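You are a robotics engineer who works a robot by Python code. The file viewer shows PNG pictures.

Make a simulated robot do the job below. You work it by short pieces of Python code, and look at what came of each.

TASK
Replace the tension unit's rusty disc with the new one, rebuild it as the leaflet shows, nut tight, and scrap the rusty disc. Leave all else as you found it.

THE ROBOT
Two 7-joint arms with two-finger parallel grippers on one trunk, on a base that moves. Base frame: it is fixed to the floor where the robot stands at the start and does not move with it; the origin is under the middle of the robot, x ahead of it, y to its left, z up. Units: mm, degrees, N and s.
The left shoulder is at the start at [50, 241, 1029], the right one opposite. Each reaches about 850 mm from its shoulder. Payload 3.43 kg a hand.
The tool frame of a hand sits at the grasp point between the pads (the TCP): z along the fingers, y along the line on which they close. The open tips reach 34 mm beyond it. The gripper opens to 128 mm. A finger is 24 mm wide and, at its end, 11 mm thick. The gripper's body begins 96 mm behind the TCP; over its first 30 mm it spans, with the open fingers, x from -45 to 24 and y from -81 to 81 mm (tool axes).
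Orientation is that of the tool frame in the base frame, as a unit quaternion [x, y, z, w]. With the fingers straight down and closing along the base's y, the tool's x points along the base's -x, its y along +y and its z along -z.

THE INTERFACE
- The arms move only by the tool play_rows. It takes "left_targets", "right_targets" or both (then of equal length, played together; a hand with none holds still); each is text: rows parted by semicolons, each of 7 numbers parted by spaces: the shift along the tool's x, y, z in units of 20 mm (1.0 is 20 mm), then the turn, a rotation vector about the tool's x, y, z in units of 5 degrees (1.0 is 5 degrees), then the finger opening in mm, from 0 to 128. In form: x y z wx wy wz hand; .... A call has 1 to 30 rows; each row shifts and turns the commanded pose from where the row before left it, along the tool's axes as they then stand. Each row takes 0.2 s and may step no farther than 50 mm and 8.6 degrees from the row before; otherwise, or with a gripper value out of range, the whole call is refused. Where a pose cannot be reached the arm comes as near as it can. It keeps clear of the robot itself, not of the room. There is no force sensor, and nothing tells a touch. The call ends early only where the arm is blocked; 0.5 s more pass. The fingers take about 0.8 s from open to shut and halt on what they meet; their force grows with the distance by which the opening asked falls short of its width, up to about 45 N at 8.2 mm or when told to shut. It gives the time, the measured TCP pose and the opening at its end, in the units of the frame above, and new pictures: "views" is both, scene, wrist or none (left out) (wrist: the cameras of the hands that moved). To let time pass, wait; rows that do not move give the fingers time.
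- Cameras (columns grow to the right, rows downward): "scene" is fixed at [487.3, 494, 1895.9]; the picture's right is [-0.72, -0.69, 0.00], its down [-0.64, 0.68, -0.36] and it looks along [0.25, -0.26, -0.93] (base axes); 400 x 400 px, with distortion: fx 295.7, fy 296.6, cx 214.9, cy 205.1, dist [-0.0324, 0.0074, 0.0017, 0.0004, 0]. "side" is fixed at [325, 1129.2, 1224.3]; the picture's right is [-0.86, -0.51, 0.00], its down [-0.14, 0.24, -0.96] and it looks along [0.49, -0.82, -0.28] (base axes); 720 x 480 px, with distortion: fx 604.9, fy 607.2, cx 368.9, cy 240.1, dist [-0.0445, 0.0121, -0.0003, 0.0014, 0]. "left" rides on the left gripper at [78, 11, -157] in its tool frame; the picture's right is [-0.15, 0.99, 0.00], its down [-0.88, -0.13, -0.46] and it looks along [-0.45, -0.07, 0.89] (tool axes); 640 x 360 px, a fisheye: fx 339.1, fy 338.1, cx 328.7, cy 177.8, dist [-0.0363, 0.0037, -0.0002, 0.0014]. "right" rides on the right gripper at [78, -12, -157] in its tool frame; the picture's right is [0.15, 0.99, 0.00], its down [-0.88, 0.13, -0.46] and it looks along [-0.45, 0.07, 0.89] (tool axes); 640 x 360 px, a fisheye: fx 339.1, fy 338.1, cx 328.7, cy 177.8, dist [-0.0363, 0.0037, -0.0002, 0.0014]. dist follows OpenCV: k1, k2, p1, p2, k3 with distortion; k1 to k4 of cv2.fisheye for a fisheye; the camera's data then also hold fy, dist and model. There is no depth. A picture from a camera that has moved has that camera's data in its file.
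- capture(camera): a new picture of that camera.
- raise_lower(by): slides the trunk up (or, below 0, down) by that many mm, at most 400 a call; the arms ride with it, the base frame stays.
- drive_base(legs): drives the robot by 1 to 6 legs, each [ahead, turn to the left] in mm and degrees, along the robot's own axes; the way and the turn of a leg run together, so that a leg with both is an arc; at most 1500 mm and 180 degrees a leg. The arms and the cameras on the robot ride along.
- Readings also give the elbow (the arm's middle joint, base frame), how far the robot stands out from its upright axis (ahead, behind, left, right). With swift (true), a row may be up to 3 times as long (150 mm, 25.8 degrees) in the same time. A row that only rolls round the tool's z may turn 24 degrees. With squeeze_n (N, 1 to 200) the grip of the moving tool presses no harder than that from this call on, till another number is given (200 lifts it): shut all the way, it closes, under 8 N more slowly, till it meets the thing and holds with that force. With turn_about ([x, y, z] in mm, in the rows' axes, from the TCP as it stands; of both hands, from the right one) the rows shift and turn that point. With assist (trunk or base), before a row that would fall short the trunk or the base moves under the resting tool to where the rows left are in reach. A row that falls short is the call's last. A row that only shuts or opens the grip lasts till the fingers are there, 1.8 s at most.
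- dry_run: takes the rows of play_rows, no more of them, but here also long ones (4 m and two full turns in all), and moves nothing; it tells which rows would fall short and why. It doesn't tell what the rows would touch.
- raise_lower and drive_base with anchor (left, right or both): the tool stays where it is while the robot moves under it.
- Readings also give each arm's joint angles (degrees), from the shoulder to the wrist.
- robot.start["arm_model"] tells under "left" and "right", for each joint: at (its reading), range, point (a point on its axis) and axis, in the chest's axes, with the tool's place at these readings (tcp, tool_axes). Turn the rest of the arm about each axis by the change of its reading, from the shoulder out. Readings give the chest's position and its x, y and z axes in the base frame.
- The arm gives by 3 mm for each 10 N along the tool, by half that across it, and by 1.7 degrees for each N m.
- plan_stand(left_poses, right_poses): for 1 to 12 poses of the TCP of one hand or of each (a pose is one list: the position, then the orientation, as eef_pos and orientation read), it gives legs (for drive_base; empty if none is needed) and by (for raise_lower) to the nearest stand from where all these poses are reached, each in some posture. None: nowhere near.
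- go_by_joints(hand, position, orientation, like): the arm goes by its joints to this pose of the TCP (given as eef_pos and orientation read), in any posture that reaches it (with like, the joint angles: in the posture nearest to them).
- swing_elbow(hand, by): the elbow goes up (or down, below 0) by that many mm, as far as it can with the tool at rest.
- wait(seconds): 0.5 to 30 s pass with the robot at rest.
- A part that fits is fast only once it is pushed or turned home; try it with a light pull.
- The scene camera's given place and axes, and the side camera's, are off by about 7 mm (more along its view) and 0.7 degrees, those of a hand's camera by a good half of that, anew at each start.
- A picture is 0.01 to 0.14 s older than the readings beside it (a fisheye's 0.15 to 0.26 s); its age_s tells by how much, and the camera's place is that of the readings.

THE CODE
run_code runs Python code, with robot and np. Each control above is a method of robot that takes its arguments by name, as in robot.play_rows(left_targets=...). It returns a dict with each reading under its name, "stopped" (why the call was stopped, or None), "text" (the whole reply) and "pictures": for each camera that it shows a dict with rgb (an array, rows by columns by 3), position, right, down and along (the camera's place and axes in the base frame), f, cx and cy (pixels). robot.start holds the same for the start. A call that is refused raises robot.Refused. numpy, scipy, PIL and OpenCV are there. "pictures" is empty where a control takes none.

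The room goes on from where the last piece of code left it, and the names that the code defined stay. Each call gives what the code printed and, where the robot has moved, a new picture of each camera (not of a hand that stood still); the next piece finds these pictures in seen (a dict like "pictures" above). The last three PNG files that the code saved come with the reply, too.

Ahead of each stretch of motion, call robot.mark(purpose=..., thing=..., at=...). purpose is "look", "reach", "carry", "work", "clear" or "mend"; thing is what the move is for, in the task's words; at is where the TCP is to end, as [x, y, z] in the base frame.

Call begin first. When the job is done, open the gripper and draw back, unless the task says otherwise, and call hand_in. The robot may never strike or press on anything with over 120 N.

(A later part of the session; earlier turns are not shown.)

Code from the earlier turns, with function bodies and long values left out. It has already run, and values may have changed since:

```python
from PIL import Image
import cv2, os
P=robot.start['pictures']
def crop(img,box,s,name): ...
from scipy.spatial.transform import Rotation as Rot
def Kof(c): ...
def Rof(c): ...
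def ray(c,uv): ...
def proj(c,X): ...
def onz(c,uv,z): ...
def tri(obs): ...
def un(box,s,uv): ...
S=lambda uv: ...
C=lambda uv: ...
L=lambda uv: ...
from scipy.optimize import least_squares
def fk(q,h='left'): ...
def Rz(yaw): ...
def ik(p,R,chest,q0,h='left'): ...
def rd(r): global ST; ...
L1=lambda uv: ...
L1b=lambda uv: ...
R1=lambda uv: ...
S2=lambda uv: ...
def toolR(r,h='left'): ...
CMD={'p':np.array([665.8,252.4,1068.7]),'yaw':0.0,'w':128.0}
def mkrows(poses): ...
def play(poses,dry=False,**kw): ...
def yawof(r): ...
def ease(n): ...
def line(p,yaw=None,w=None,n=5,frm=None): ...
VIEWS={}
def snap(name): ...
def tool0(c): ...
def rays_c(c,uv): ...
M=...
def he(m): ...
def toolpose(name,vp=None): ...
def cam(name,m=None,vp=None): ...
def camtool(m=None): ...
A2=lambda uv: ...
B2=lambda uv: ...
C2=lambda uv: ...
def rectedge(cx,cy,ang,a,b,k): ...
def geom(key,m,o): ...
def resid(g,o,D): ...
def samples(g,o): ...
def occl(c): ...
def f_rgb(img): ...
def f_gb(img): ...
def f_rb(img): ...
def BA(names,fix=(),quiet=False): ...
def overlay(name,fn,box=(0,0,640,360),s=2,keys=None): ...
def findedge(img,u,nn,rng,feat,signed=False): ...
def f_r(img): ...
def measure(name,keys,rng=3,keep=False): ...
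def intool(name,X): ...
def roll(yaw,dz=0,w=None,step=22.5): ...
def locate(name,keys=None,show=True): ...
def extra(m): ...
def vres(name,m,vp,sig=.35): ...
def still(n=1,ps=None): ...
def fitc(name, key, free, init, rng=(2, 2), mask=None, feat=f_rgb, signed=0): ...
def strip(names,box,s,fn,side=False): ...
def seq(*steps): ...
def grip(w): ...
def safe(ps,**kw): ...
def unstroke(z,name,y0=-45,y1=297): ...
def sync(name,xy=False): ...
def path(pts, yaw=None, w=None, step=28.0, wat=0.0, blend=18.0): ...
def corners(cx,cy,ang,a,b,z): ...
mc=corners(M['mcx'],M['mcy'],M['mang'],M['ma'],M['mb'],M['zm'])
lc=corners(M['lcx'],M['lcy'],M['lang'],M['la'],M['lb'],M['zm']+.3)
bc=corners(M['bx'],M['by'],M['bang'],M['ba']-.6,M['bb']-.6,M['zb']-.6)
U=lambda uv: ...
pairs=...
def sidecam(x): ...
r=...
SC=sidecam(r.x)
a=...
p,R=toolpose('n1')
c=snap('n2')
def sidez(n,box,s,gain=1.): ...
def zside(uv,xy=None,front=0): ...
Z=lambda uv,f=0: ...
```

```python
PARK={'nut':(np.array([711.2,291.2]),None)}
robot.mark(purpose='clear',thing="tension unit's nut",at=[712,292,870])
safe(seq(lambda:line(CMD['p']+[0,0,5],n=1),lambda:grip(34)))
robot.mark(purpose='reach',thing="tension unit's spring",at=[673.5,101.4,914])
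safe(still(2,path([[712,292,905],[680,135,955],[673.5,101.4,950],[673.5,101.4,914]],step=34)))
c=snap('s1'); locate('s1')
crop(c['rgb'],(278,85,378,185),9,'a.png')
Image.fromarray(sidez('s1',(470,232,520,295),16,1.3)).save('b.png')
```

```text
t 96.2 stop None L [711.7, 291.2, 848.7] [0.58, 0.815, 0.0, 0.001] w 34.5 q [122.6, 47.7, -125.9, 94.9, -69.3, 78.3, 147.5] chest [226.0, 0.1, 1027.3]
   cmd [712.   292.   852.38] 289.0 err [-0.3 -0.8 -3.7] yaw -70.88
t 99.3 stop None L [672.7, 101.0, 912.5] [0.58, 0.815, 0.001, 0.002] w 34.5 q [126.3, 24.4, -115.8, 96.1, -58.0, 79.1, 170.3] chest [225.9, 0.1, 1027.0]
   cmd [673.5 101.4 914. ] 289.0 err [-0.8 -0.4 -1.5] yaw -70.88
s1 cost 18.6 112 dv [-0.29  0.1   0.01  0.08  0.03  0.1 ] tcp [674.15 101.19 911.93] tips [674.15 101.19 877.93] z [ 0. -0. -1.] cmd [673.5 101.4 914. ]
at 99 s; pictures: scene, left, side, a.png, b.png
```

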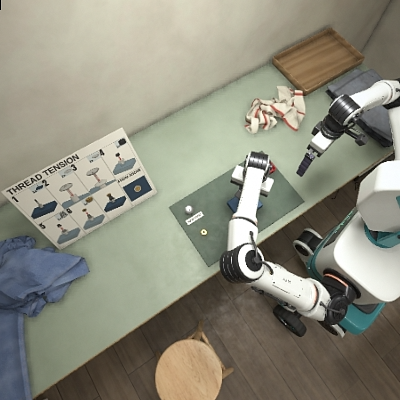

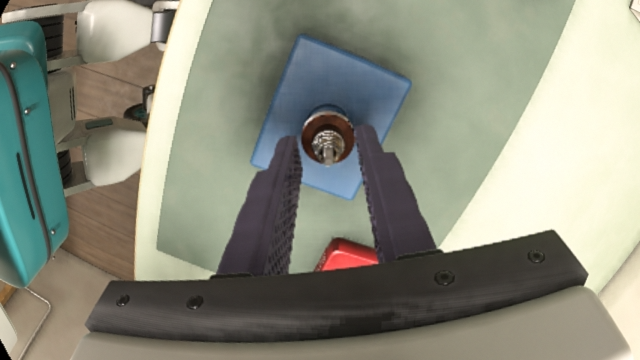

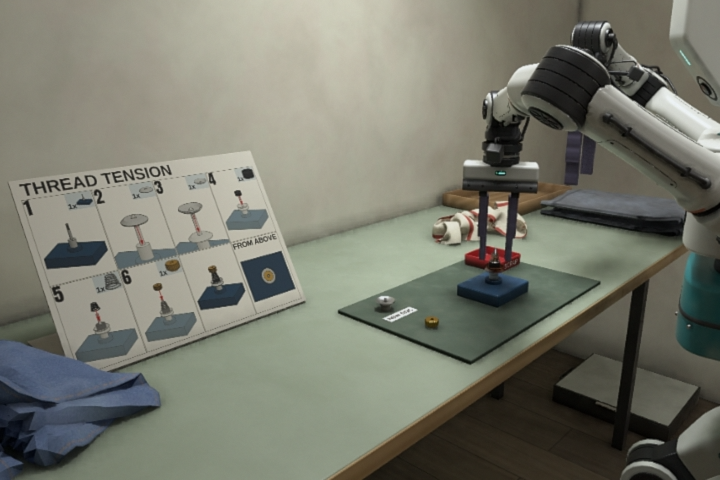

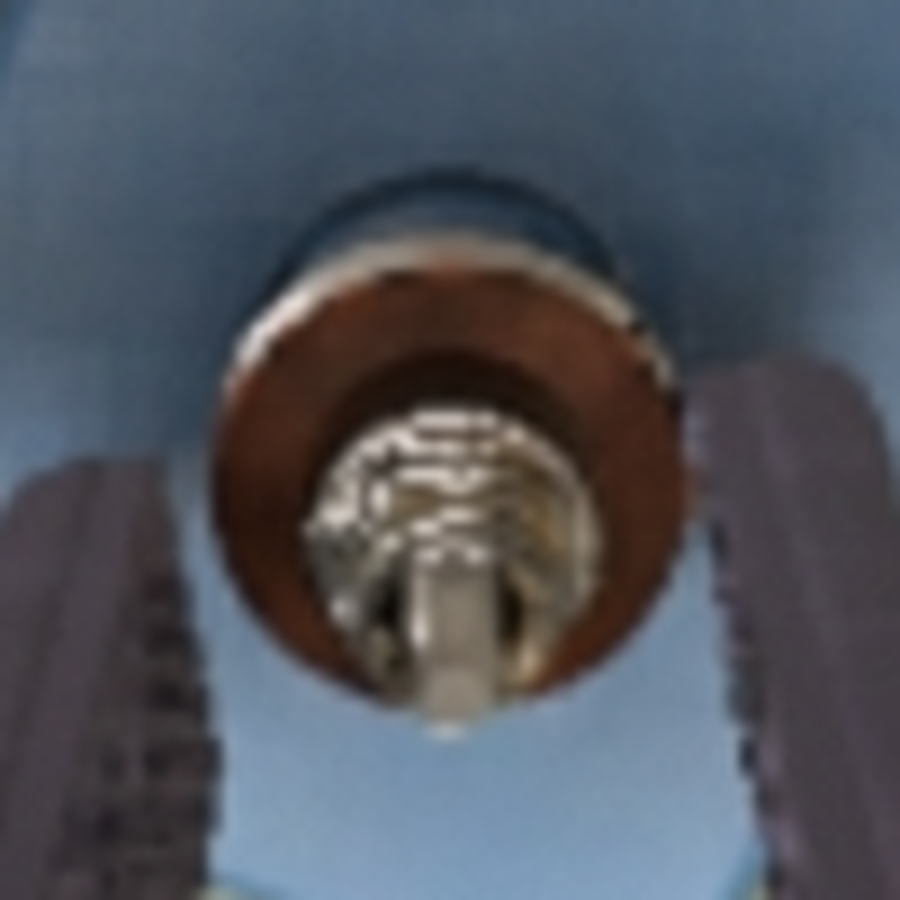

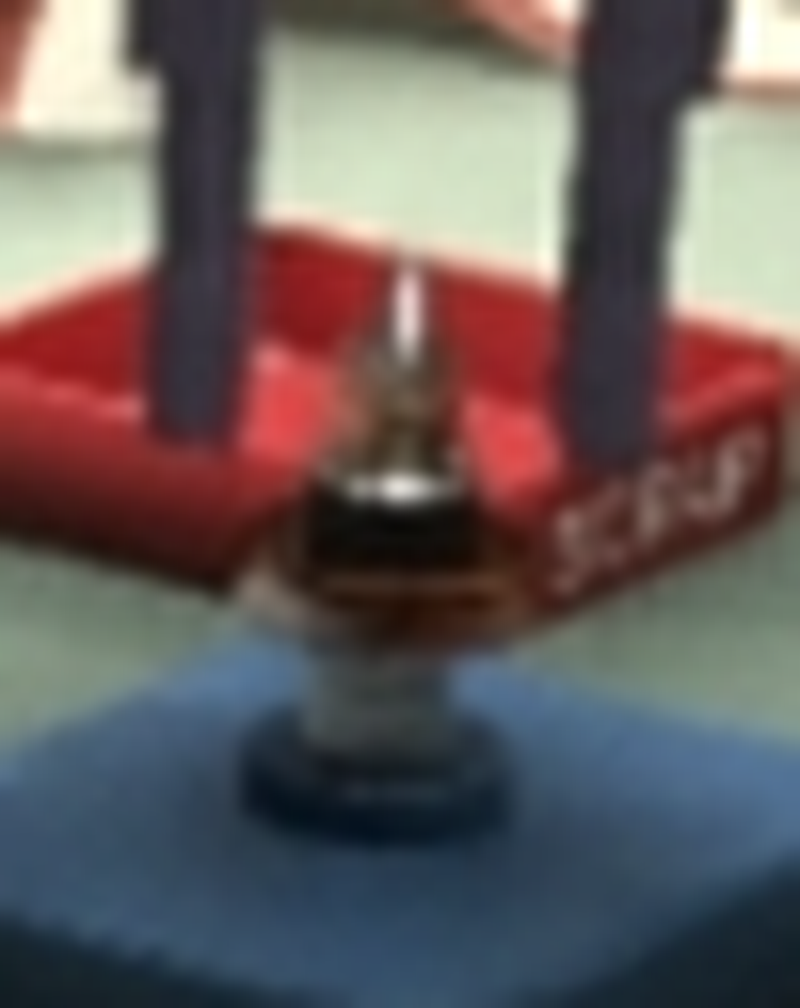

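```python
sync('s1')
robot.mark(purpose='reach',thing="tension unit's spring",at=[673.4,101.6,908])
safe(seq(lambda:line([673.4,101.6,908.0],w=26,n=2),lambda:still(1),lambda:grip(0),lambda:still(1)),squeeze_n=14)
c=snap('s2'); c['w']=18; locate('s2')
robot.mark(purpose='carry',thing="tension unit's spring",at=[700,243,845])
safe(still(2,line(CMD['p']+[0,0,36],n=5)))
c=snap('s3'); c['w']=18; locate('s3')
strip(['s2','s3'],(290,85,366,185),8,'a.png')
Image.fromarray(np.hstack([sidez(n,(473,220,518,285),14,1.3) for n in('s2','s3')])).save('b.png')
```

```text
t 101.1 stop None L [672.3, 102.3, 906.0] [0.58, 0.815, 0.0, 0.001] w 19.7 q [125.9, 24.4, -116.1, 96.3, -58.4, 78.6, 170.3] chest [225.9, 0.1, 1026.9]
   cmd [673.4 101.6 908. ] 289.0 err [-1.1  0.7 -2. ] yaw -70.88
s2 cost 19.7 111 dv [ 0.03 -0.59  1.73 -0.09  0.1   0.08] tcp [674.43 102.28 907.01] tips [674.36 102.28 873.01] z [-2.e-03 -1.e-04 -1.e+00] cmd [673.4 101.6 908. ]
t 102.6 stop None L [674.4, 100.5, 941.6] [0.58, 0.815, 0.0, 0.001] w 19.7 q [128.4, 24.1, -114.0, 93.3, -55.7, 83.1, 168.8] chest [225.9, 0.1, 1026.9]
   cmd [673.4 101.6 944. ] 289.0 err [ 1.  -1.1 -2.4] yaw -70.88
s3 cost 12.4 120 dv [ 0.75 -0.38 -0.44 -0.06  0.03  0.02] tcp [674.58 101.5  942.74] tips [674.55 101.47 908.74] z [-7.e-04 -8.e-04 -1.e+00] cmd [673.4 101.6 944. ]
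at 103 s; pictures: scene, left, side, a.png, b.png
```

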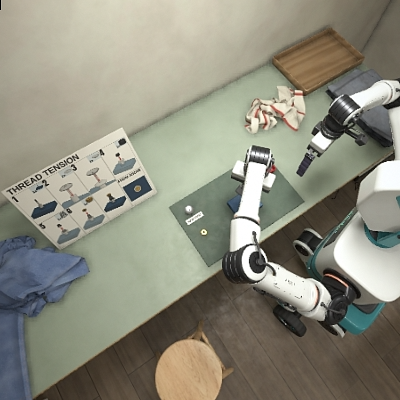

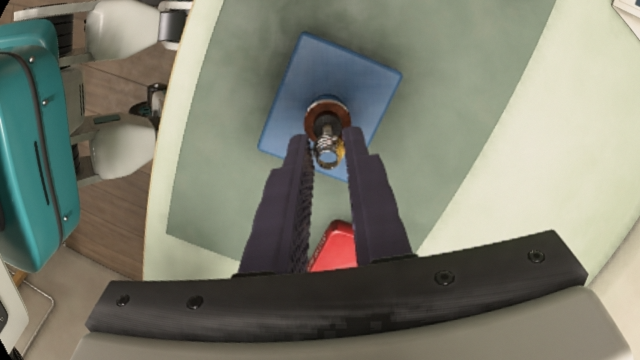

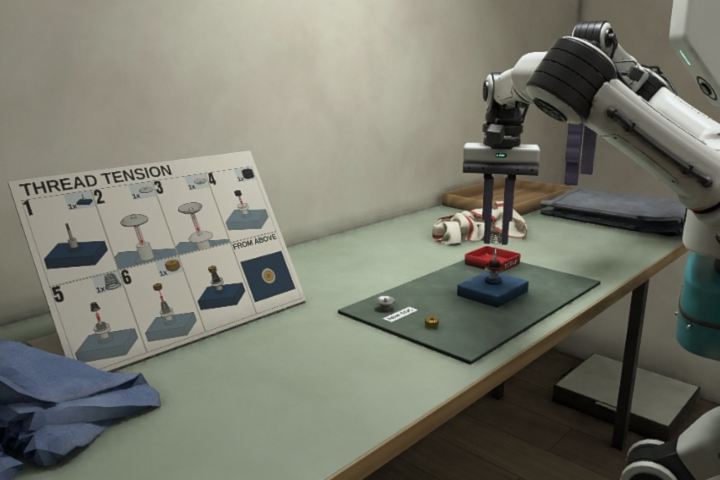

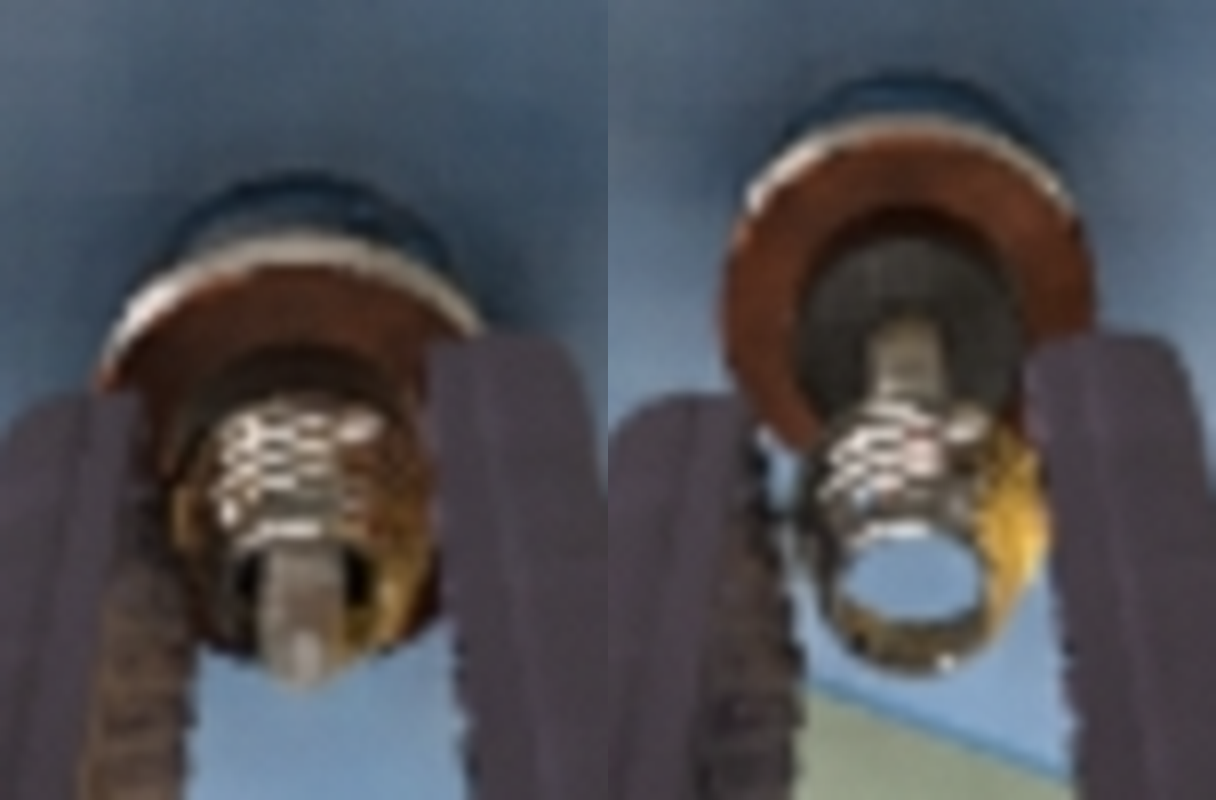

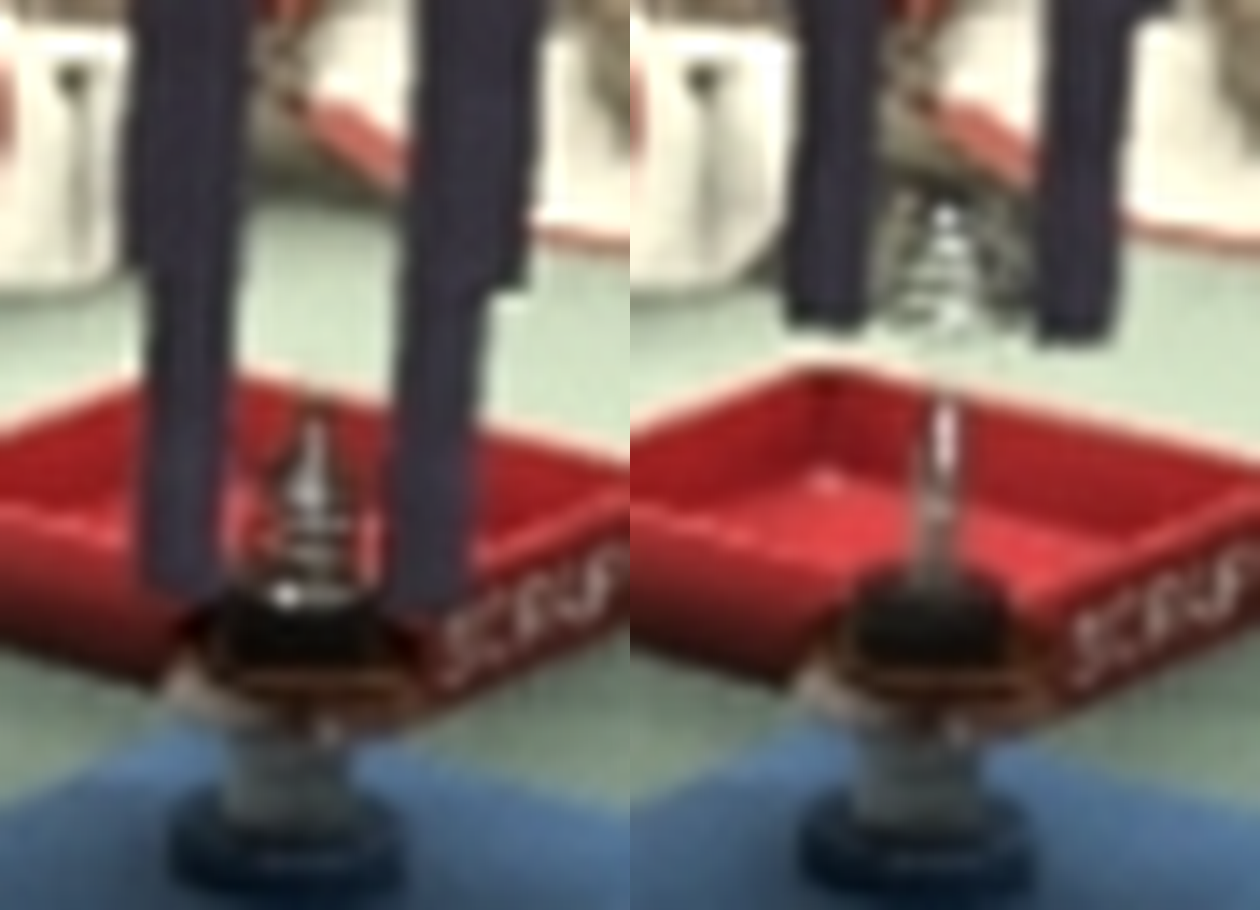

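```python
sync('s3')
safe(still(2,path([[680,135,950],[700,243,900],[700,243,844.0]],step=30)))
c=snap('s4'); c['w']=18; locate('s4')
strip(['s3','s4'],(290,105,366,185),8,'a.png')
u=proj(SC,[[700,243,815]])[0].astype(int); 
Image.fromarray(sidez('s4',(u[0]-28,u[1]-22,u[0]+28,u[1]+22),18,2)).save('b.png')
```

```text
t 105.3 stop None L [700.4, 242.3, 840.8] [0.58, 0.815, 0.0, 0.001] w 19.7 q [121.1, 43.2, -123.8, 98.7, -69.3, 76.3, 155.5] chest [225.9, 0.1, 1027.7]
   cmd [700. 243. 844.] 289.0 err [ 0.4 -0.7 -3.2] yaw -70.88
s4 cost 20.4 100 dv [-1.07 -0.1   0.17 -0.11 -0.05  0.06] tcp [700.88 242.81 842.52] tips [700.92 242.77 808.52] z [ 0.0012 -0.0013 -1.    ] cmd [700. 243. 844.]
at 105 s; pictures: scene, left, side, a.png, b.png
```

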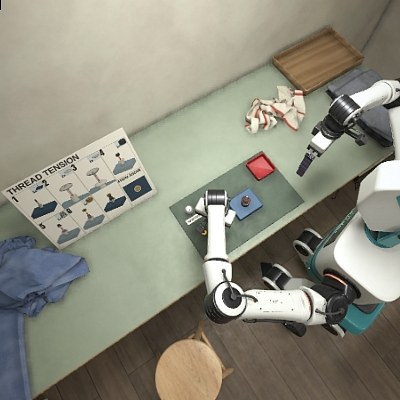

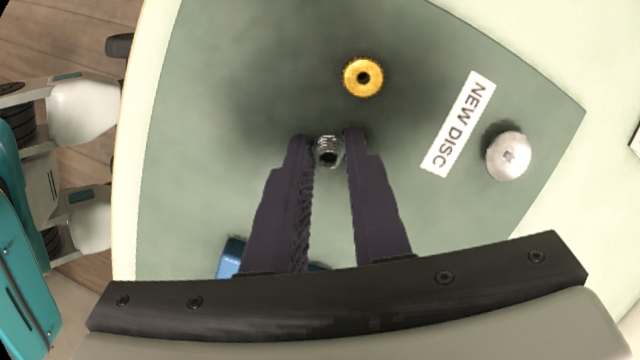

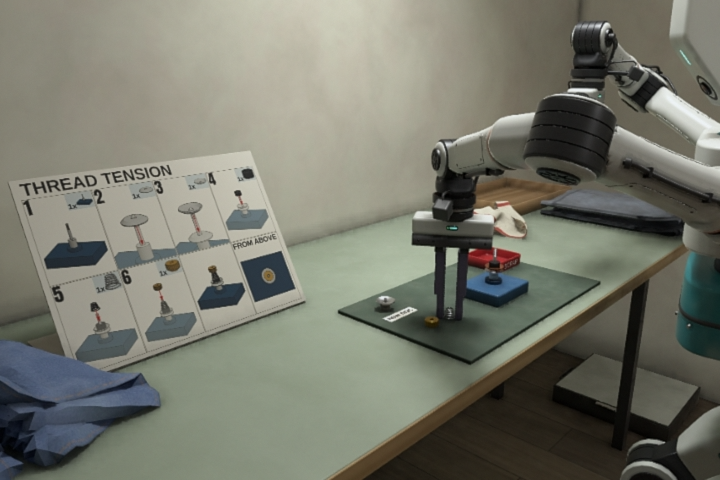

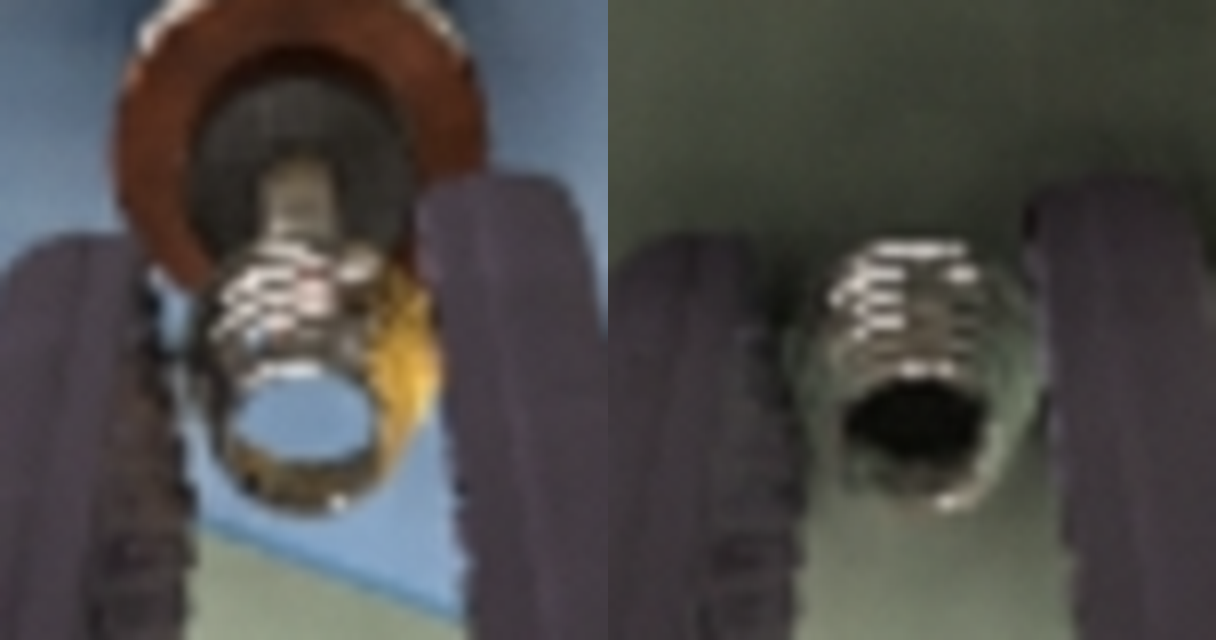

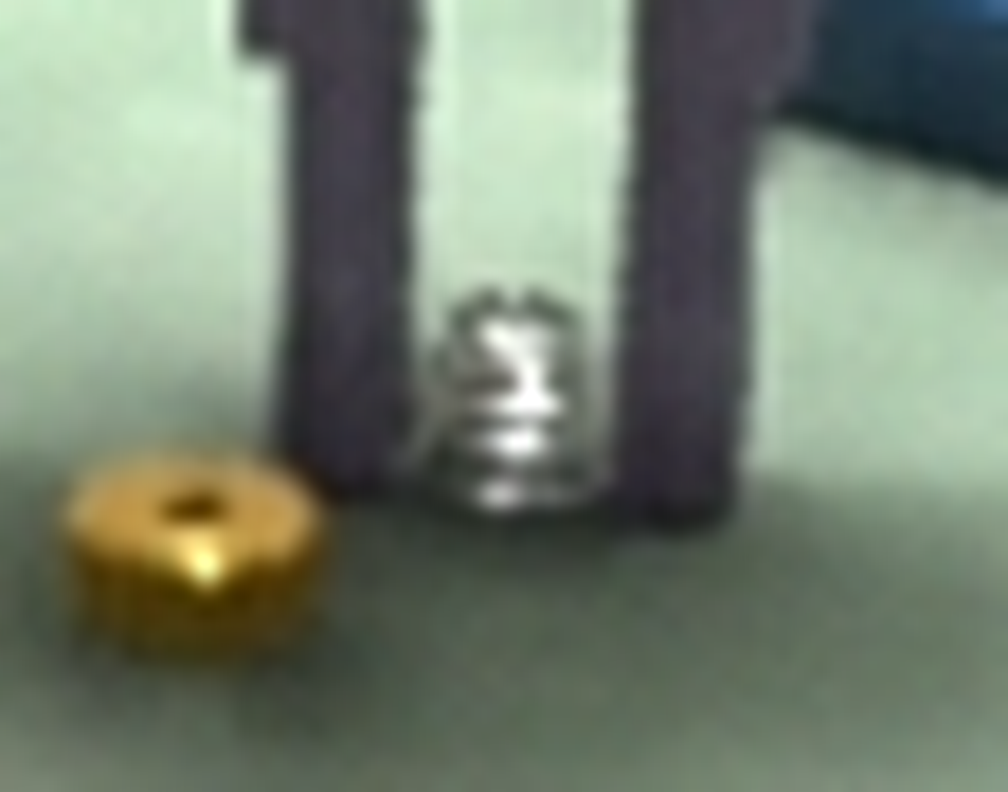

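```python
sync('s4'); PARK['spring']=(toolpose('s4')[0].copy(),CMD['p'].copy())
robot.mark(purpose='clear',thing="tension unit's spring",at=[700,243,880])
safe(seq(lambda:grip(34)))
robot.mark(purpose='reach',thing="tension unit's spacer",at=[673.0,101.6,901.5])
safe(still(2,path([[700,243,900],[680,135,955],[673.0,101.6,950],[673.0,101.6,901.5]],step=34)))
c=snap('p1'); locate('p1')
crop(c['rgb'],(278,85,378,185),9,'a.png')
Image.fromarray(sidez('p1',(470,232,520,295),16,1.3)).save('b.png')
print(fitc('p1','',[0,1,3],(673.7,101.5,862.7,17),feat=f_rb,signed=-1,mask=lambda a:(abs(a-90)<60)|(abs(a+90)<60)))
```

```text
t 106.1 stop None L [700.3, 242.4, 840.7] [0.58, 0.815, 0.0, 0.001] w 33.6 q [121.1, 43.3, -123.8, 98.8, -69.3, 76.3, 155.5] chest [225.9, 0.1, 1027.7]
   cmd [700.   243.   842.52] 289.0 err [ 0.3 -0.6 -1.8] yaw -70.88
t 109.2 stop None L [672.6, 101.9, 900.9] [0.579, 0.815, 0.0, 0.0] w 33.6 q [125.9, 24.1, -117.1, 96.6, -58.3, 77.5, 170.3] chest [225.9, 0.1, 1027.4]
   cmd [673.  101.6 901.5] 289.0 err [-0.4  0.3 -0.6] yaw -70.78
p1 cost 17.7 104 dv [-0.81 -0.81 -0.57  0.05  0.12  0.21] tcp [674.34 101.48 901.98] tips [674.26 101.49 867.98] z [-2.4e-03  3.0e-04 -1.0e+00] cmd [673.  101.6 901.5]
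(array([674.25, 101.49, 862.7 ,  16.78]), 43, 0.16)
at 109 s; pictures: scene, left, side, a.png, b.png
```

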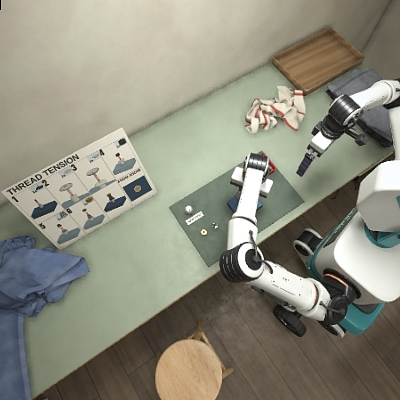

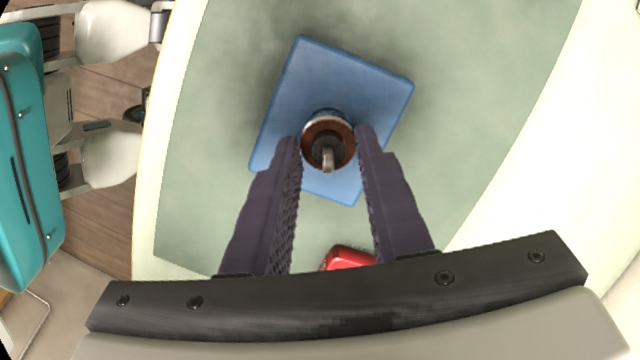

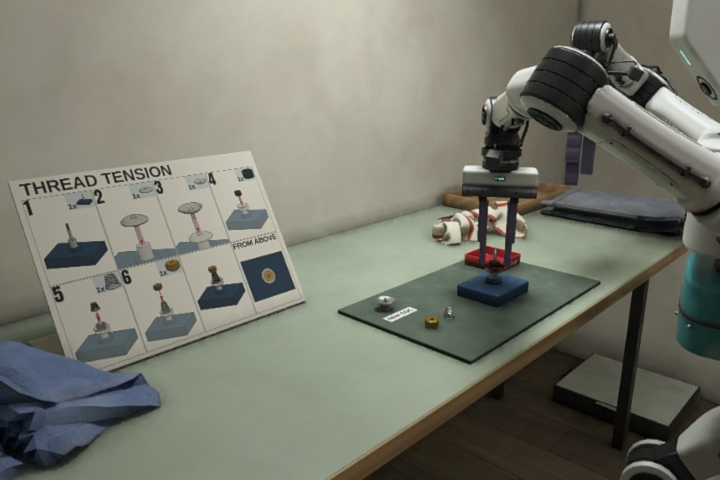

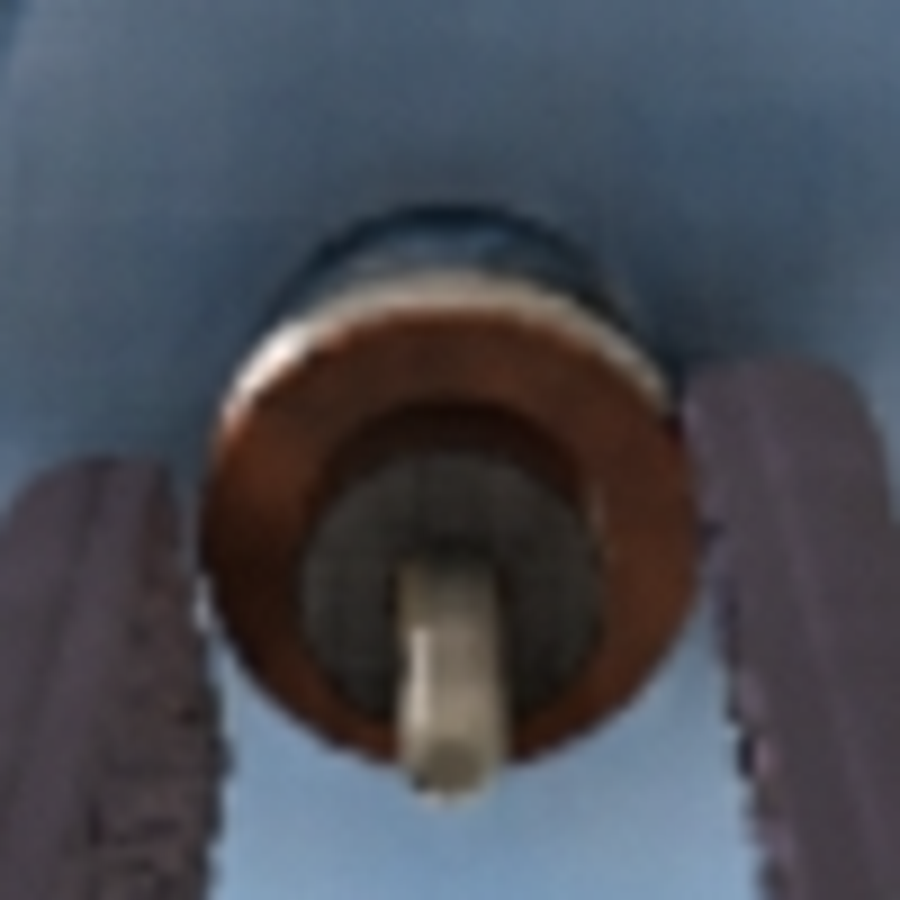

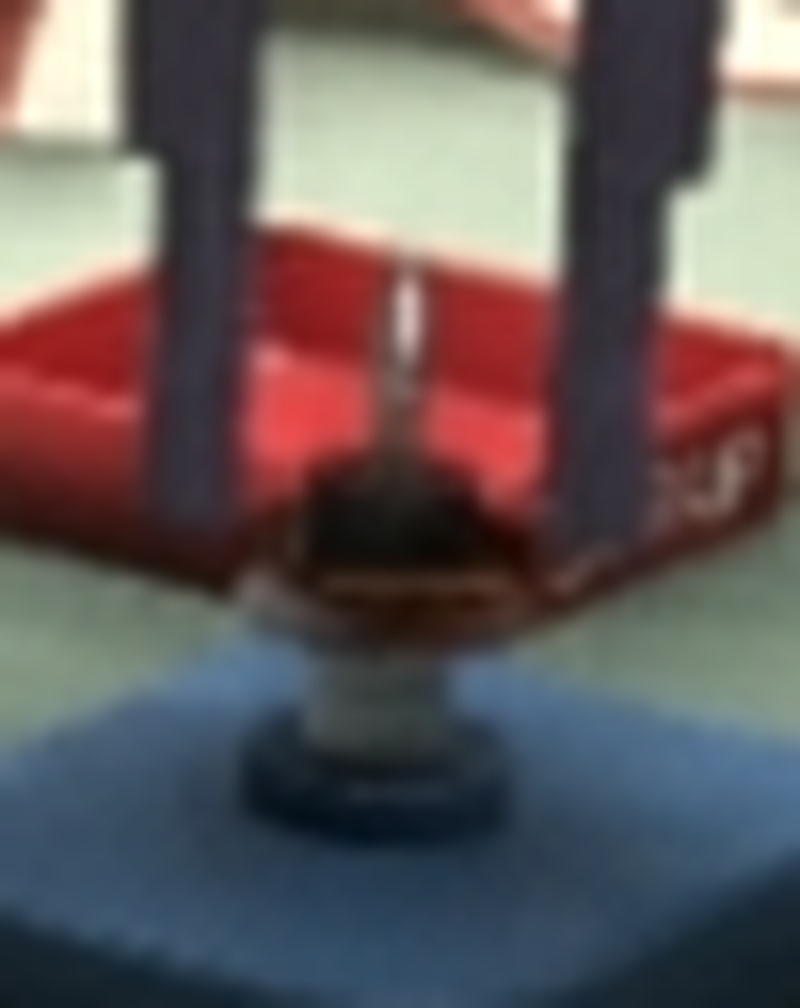

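```python
sync('p1')
robot.mark(purpose='reach',thing="tension unit's spacer",at=[673.0,101.6,899.6])
safe(seq(lambda:line([673.0,101.6,899.6],w=27,n=1),lambda:still(1),lambda:grip(0),lambda:still(1)),squeeze_n=20)
c=snap('p2'); c['w']=18; locate('p2')
robot.mark(purpose='carry',thing="tension unit's spacer",at=[690,197,847])
safe(still(2,line(CMD['p']+[0,0,45],n=6)))
c=snap('p3'); c['w']=18; locate('p3')
strip(['p2','p3'],(290,85,366,185),8,'a.png')
Image.fromarray(np.hstack([sidez(n,(473,220,518,285),14,1.3) for n in('p2','p3')])).save('b.png')
```

```text
t 110.7 stop None L [673.3, 102.2, 900.8] [0.579, 0.815, 0.0, 0.0] w 19.5 q [125.8, 24.2, -117.2, 96.8, -58.4, 77.4, 170.3] chest [225.9, 0.1, 1027.4]
   cmd [673.  101.6 899.6] 289.0 err [0.3 0.6 1.2] yaw -70.78
p2 cost 21.0 108 dv [-1.2  -0.09  1.46  0.05  0.18  0.02] tcp [674.21 102.53 900.91] tips [674.09 102.54 866.91] z [-0.0036  0.     -1.    ] cmd [673.  101.6 899.6]
t 112.4 stop None L [672.6, 100.7, 945.4] [0.579, 0.815, 0.0, 0.0] w 19.8 q [129.1, 23.9, -114.4, 93.1, -54.8, 83.2, 168.4] chest [225.9, 0.1, 1027.4]
   cmd [673.  101.6 944.6] 289.0 err [-0.4 -0.9  0.8] yaw -70.78
p3 cost 17.1 117 dv [-1.37 -0.43  0.29 -0.08  0.08  0.09] tcp [674.04 101.52 946.65] tips [673.91 101.47 912.65] z [-0.0039 -0.0013 -1.    ] cmd [673.  101.6 944.6]
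at 112 s; pictures: scene, left, side, a.png, b.png
```

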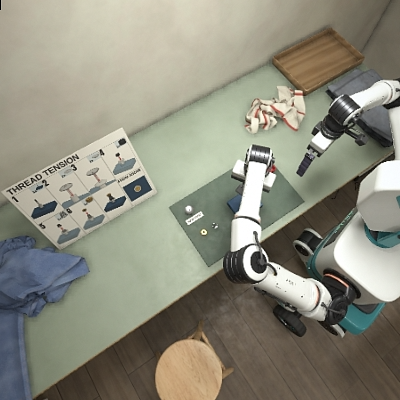

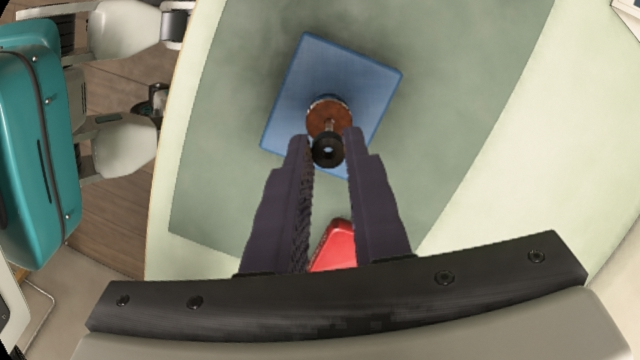

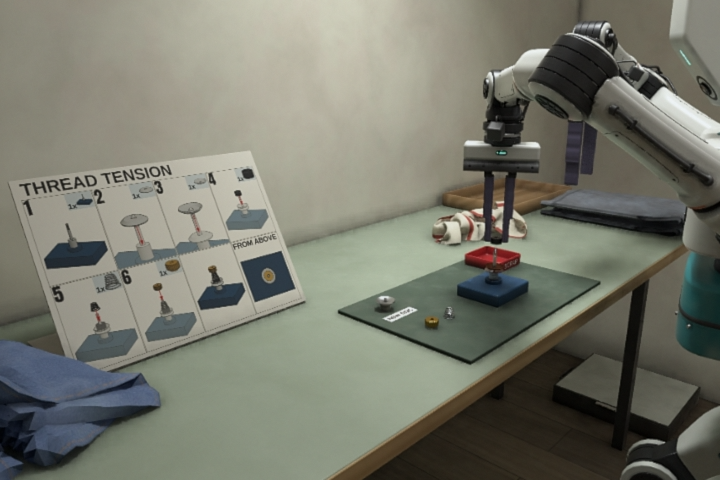

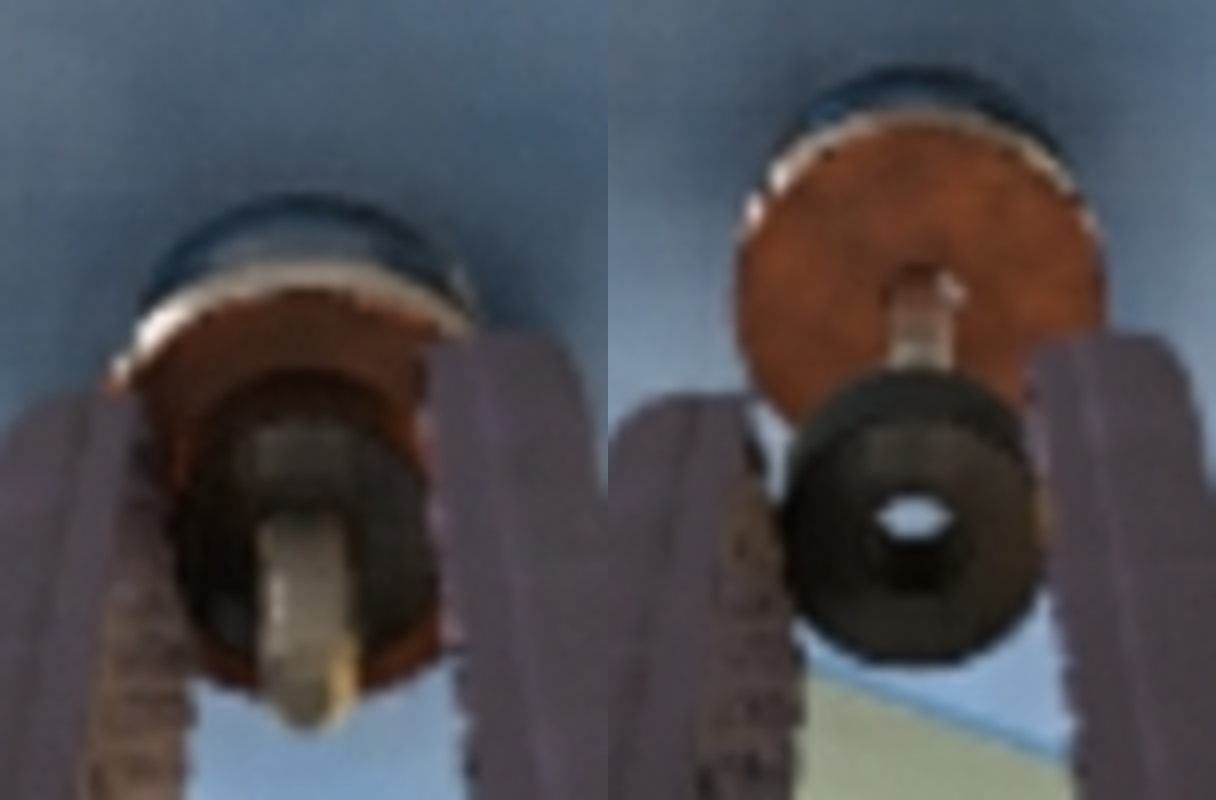

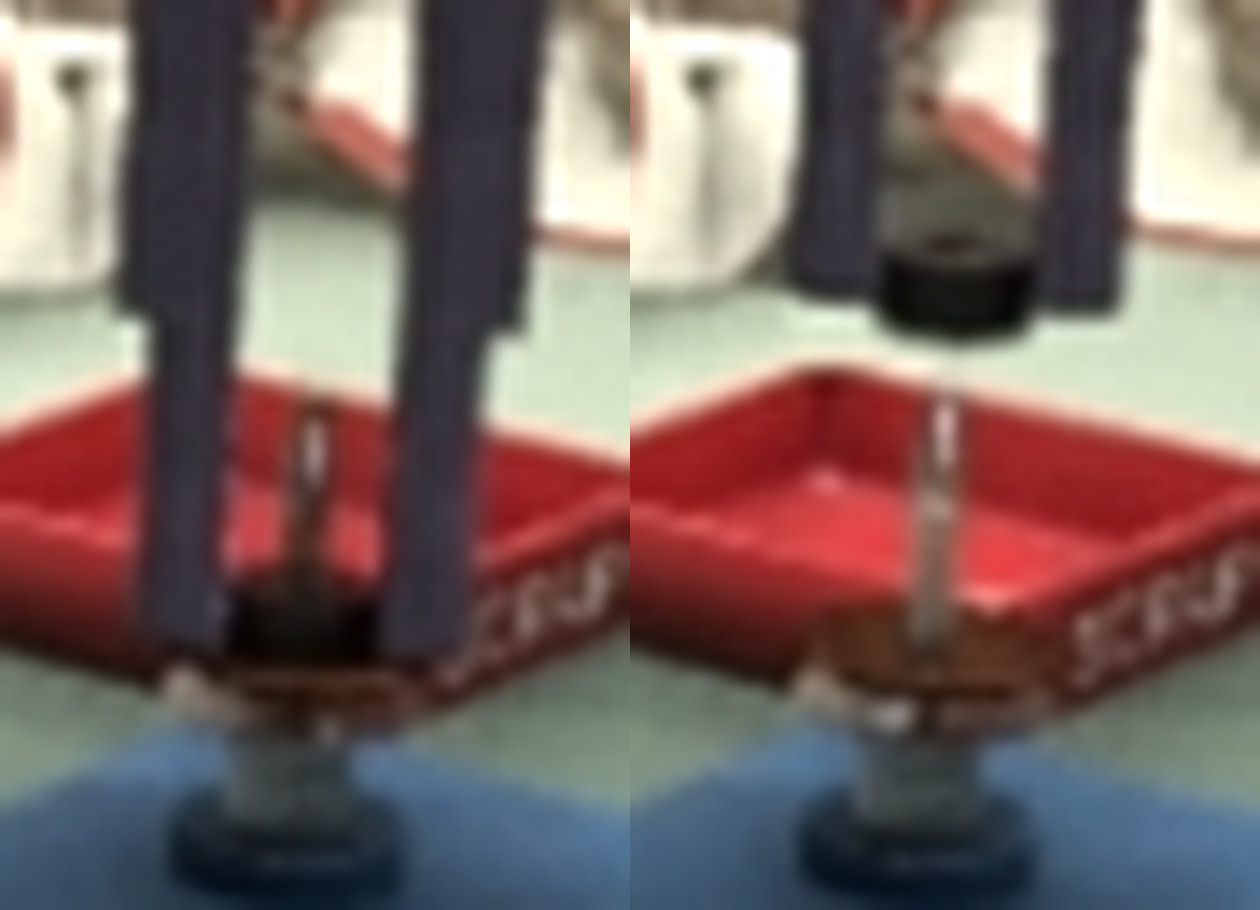

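```python
CMD['p'][2]+=1.3
safe(still(2,path([[678,135,950],[690,197,905],[690,197,847.0]],step=30)))
c=snap('p4'); c['w']=18; locate('p4')
strip(['p3','p4'],(290,105,366,185),8,'a.png')
u=proj(SC,[[690,197,815]])[0].astype(int); 
Image.fromarray(sidez('p4',(u[0]-28,u[1]-22,u[0]+28,u[1]+22),18,2.5)).save('b.png')
```

```text
t 115.0 stop None L [690.3, 195.8, 846.6] [0.579, 0.815, 0.0, -0.001] w 19.7 q [122.3, 37.3, -123.5, 100.4, -66.6, 74.3, 161.5] chest [225.9, 0.1, 1027.2]
   cmd [690. 197. 847.] 289.0 err [ 0.3 -1.2 -0.4] yaw -70.78
p4 cost 17.5 101 dv [-0.28  0.36 -0.63 -0.1  -0.21 -0.22] tcp [690.78 197.11 846.54] tips [690.86 197.1  812.54] z [ 2.4e-03 -3.0e-04 -1.0e+00] cmd [690. 197. 847.]
at 115 s; pictures: scene, left, side, a.png, b.png
```

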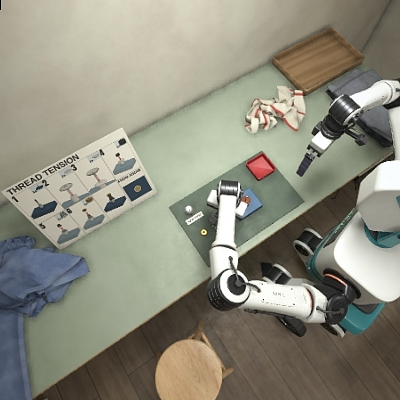

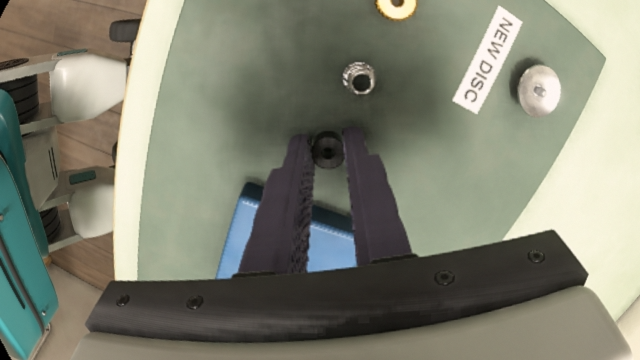

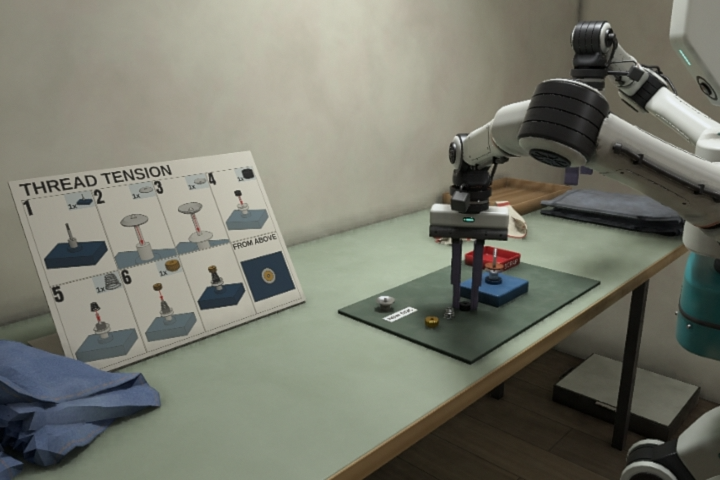

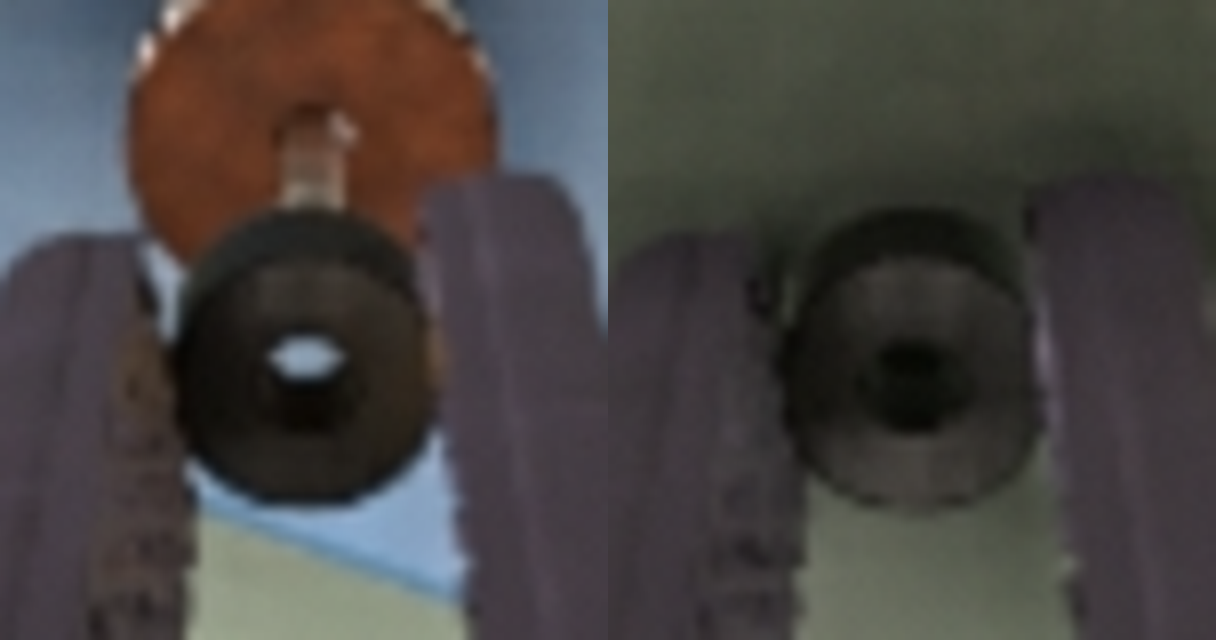

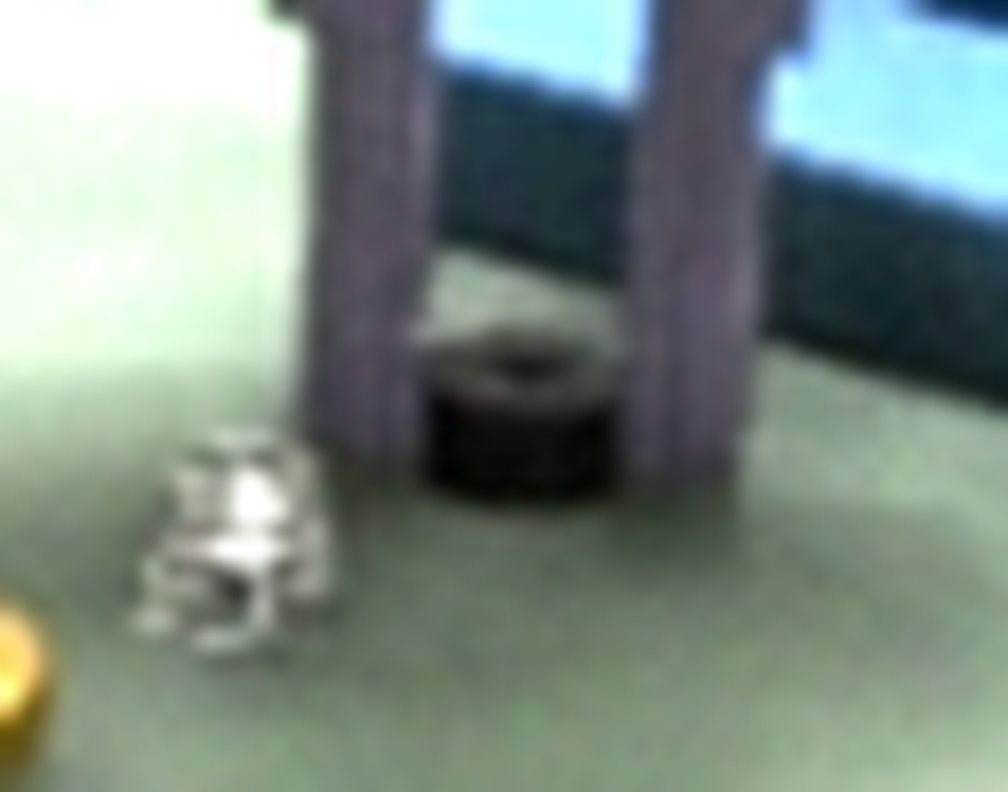

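```python
PARK['spacer']=(toolpose('p4')[0].copy(),CMD['p'].copy())
robot.mark(purpose='clear',thing="tension unit's spacer",at=[690,197,880])
safe(seq(lambda:grip(32)))
robot.mark(purpose='reach',thing="rusty disc",at=[673.0,101.6,894.5])
safe(still(2,path([[690,197,905],[678,130,955],[673.0,101.6,948],[673.0,101.6,894.5]],step=32,w=48,wat=.1)))
c=snap('d1'); locate('d1')
crop(c['rgb'],(268,85,388,195),8,'a.png')
a=sidez('d1',(468,240,522,290),20,1.4); p,R=toolpose('d1')
for u in proj(SC,[p+R@[x,y,34] for x in(11.7,) for y in(-35,-24.5,24.5,35)]): cv2.circle(a,tuple(((u-[468,240]+.5)*20).astype(int)),3,(0,255,0),-1)
Image.fromarray(a).save('b.png')
print(fitc('d1','',[0,1,3],(673.7,101.5,862.7,17),feat=f_rb,signed=-1))
print('tray',[onz(cam('v1'),u,830).round() for u in[(100,143),(151,141),(159,199),(109,196)]])
```

```text
t 115.8 stop None L [690.3, 195.8, 846.5] [0.58, 0.814, 0.001, 0.0] w 32.5 q [122.3, 37.2, -123.5, 100.4, -66.6, 74.3, 161.5] chest [225.9, 0.1, 1027.2]
   cmd [690. 197. 847.] 289.0 err [ 0.3 -1.2 -0.5] yaw -70.94
t 118.5 stop None L [673.0, 101.6, 893.4] [0.58, 0.814, 0.001, 0.0] w 48.6 q [125.5, 24.0, -117.7, 97.2, -58.7, 76.5, 170.5] chest [225.9, 0.1, 1026.8]
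   cmd [673.  101.6 894.5] 289.0 err [ 0.   0.  -1.1] yaw -70.94
d1 cost 21.3 98 dv [ 1.14 -0.42 -0.25 -0.    0.08  0.11] tcp [673.4  101.65 893.74] tips [673.3  101.68 859.74] z [-0.003   0.0011 -1.    ] cmd [673.  101.6 894.5]
(array([674.19, 101.48, 862.7 ,  17.03]), 68, 0.15)
tray [array([679., -96., 830.]), array([696.,  -0., 830.]), array([787., -24., 830.]), array([ 769., -123.,  830.])]
at 119 s; pictures: scene, left, side, a.png, b.png
```

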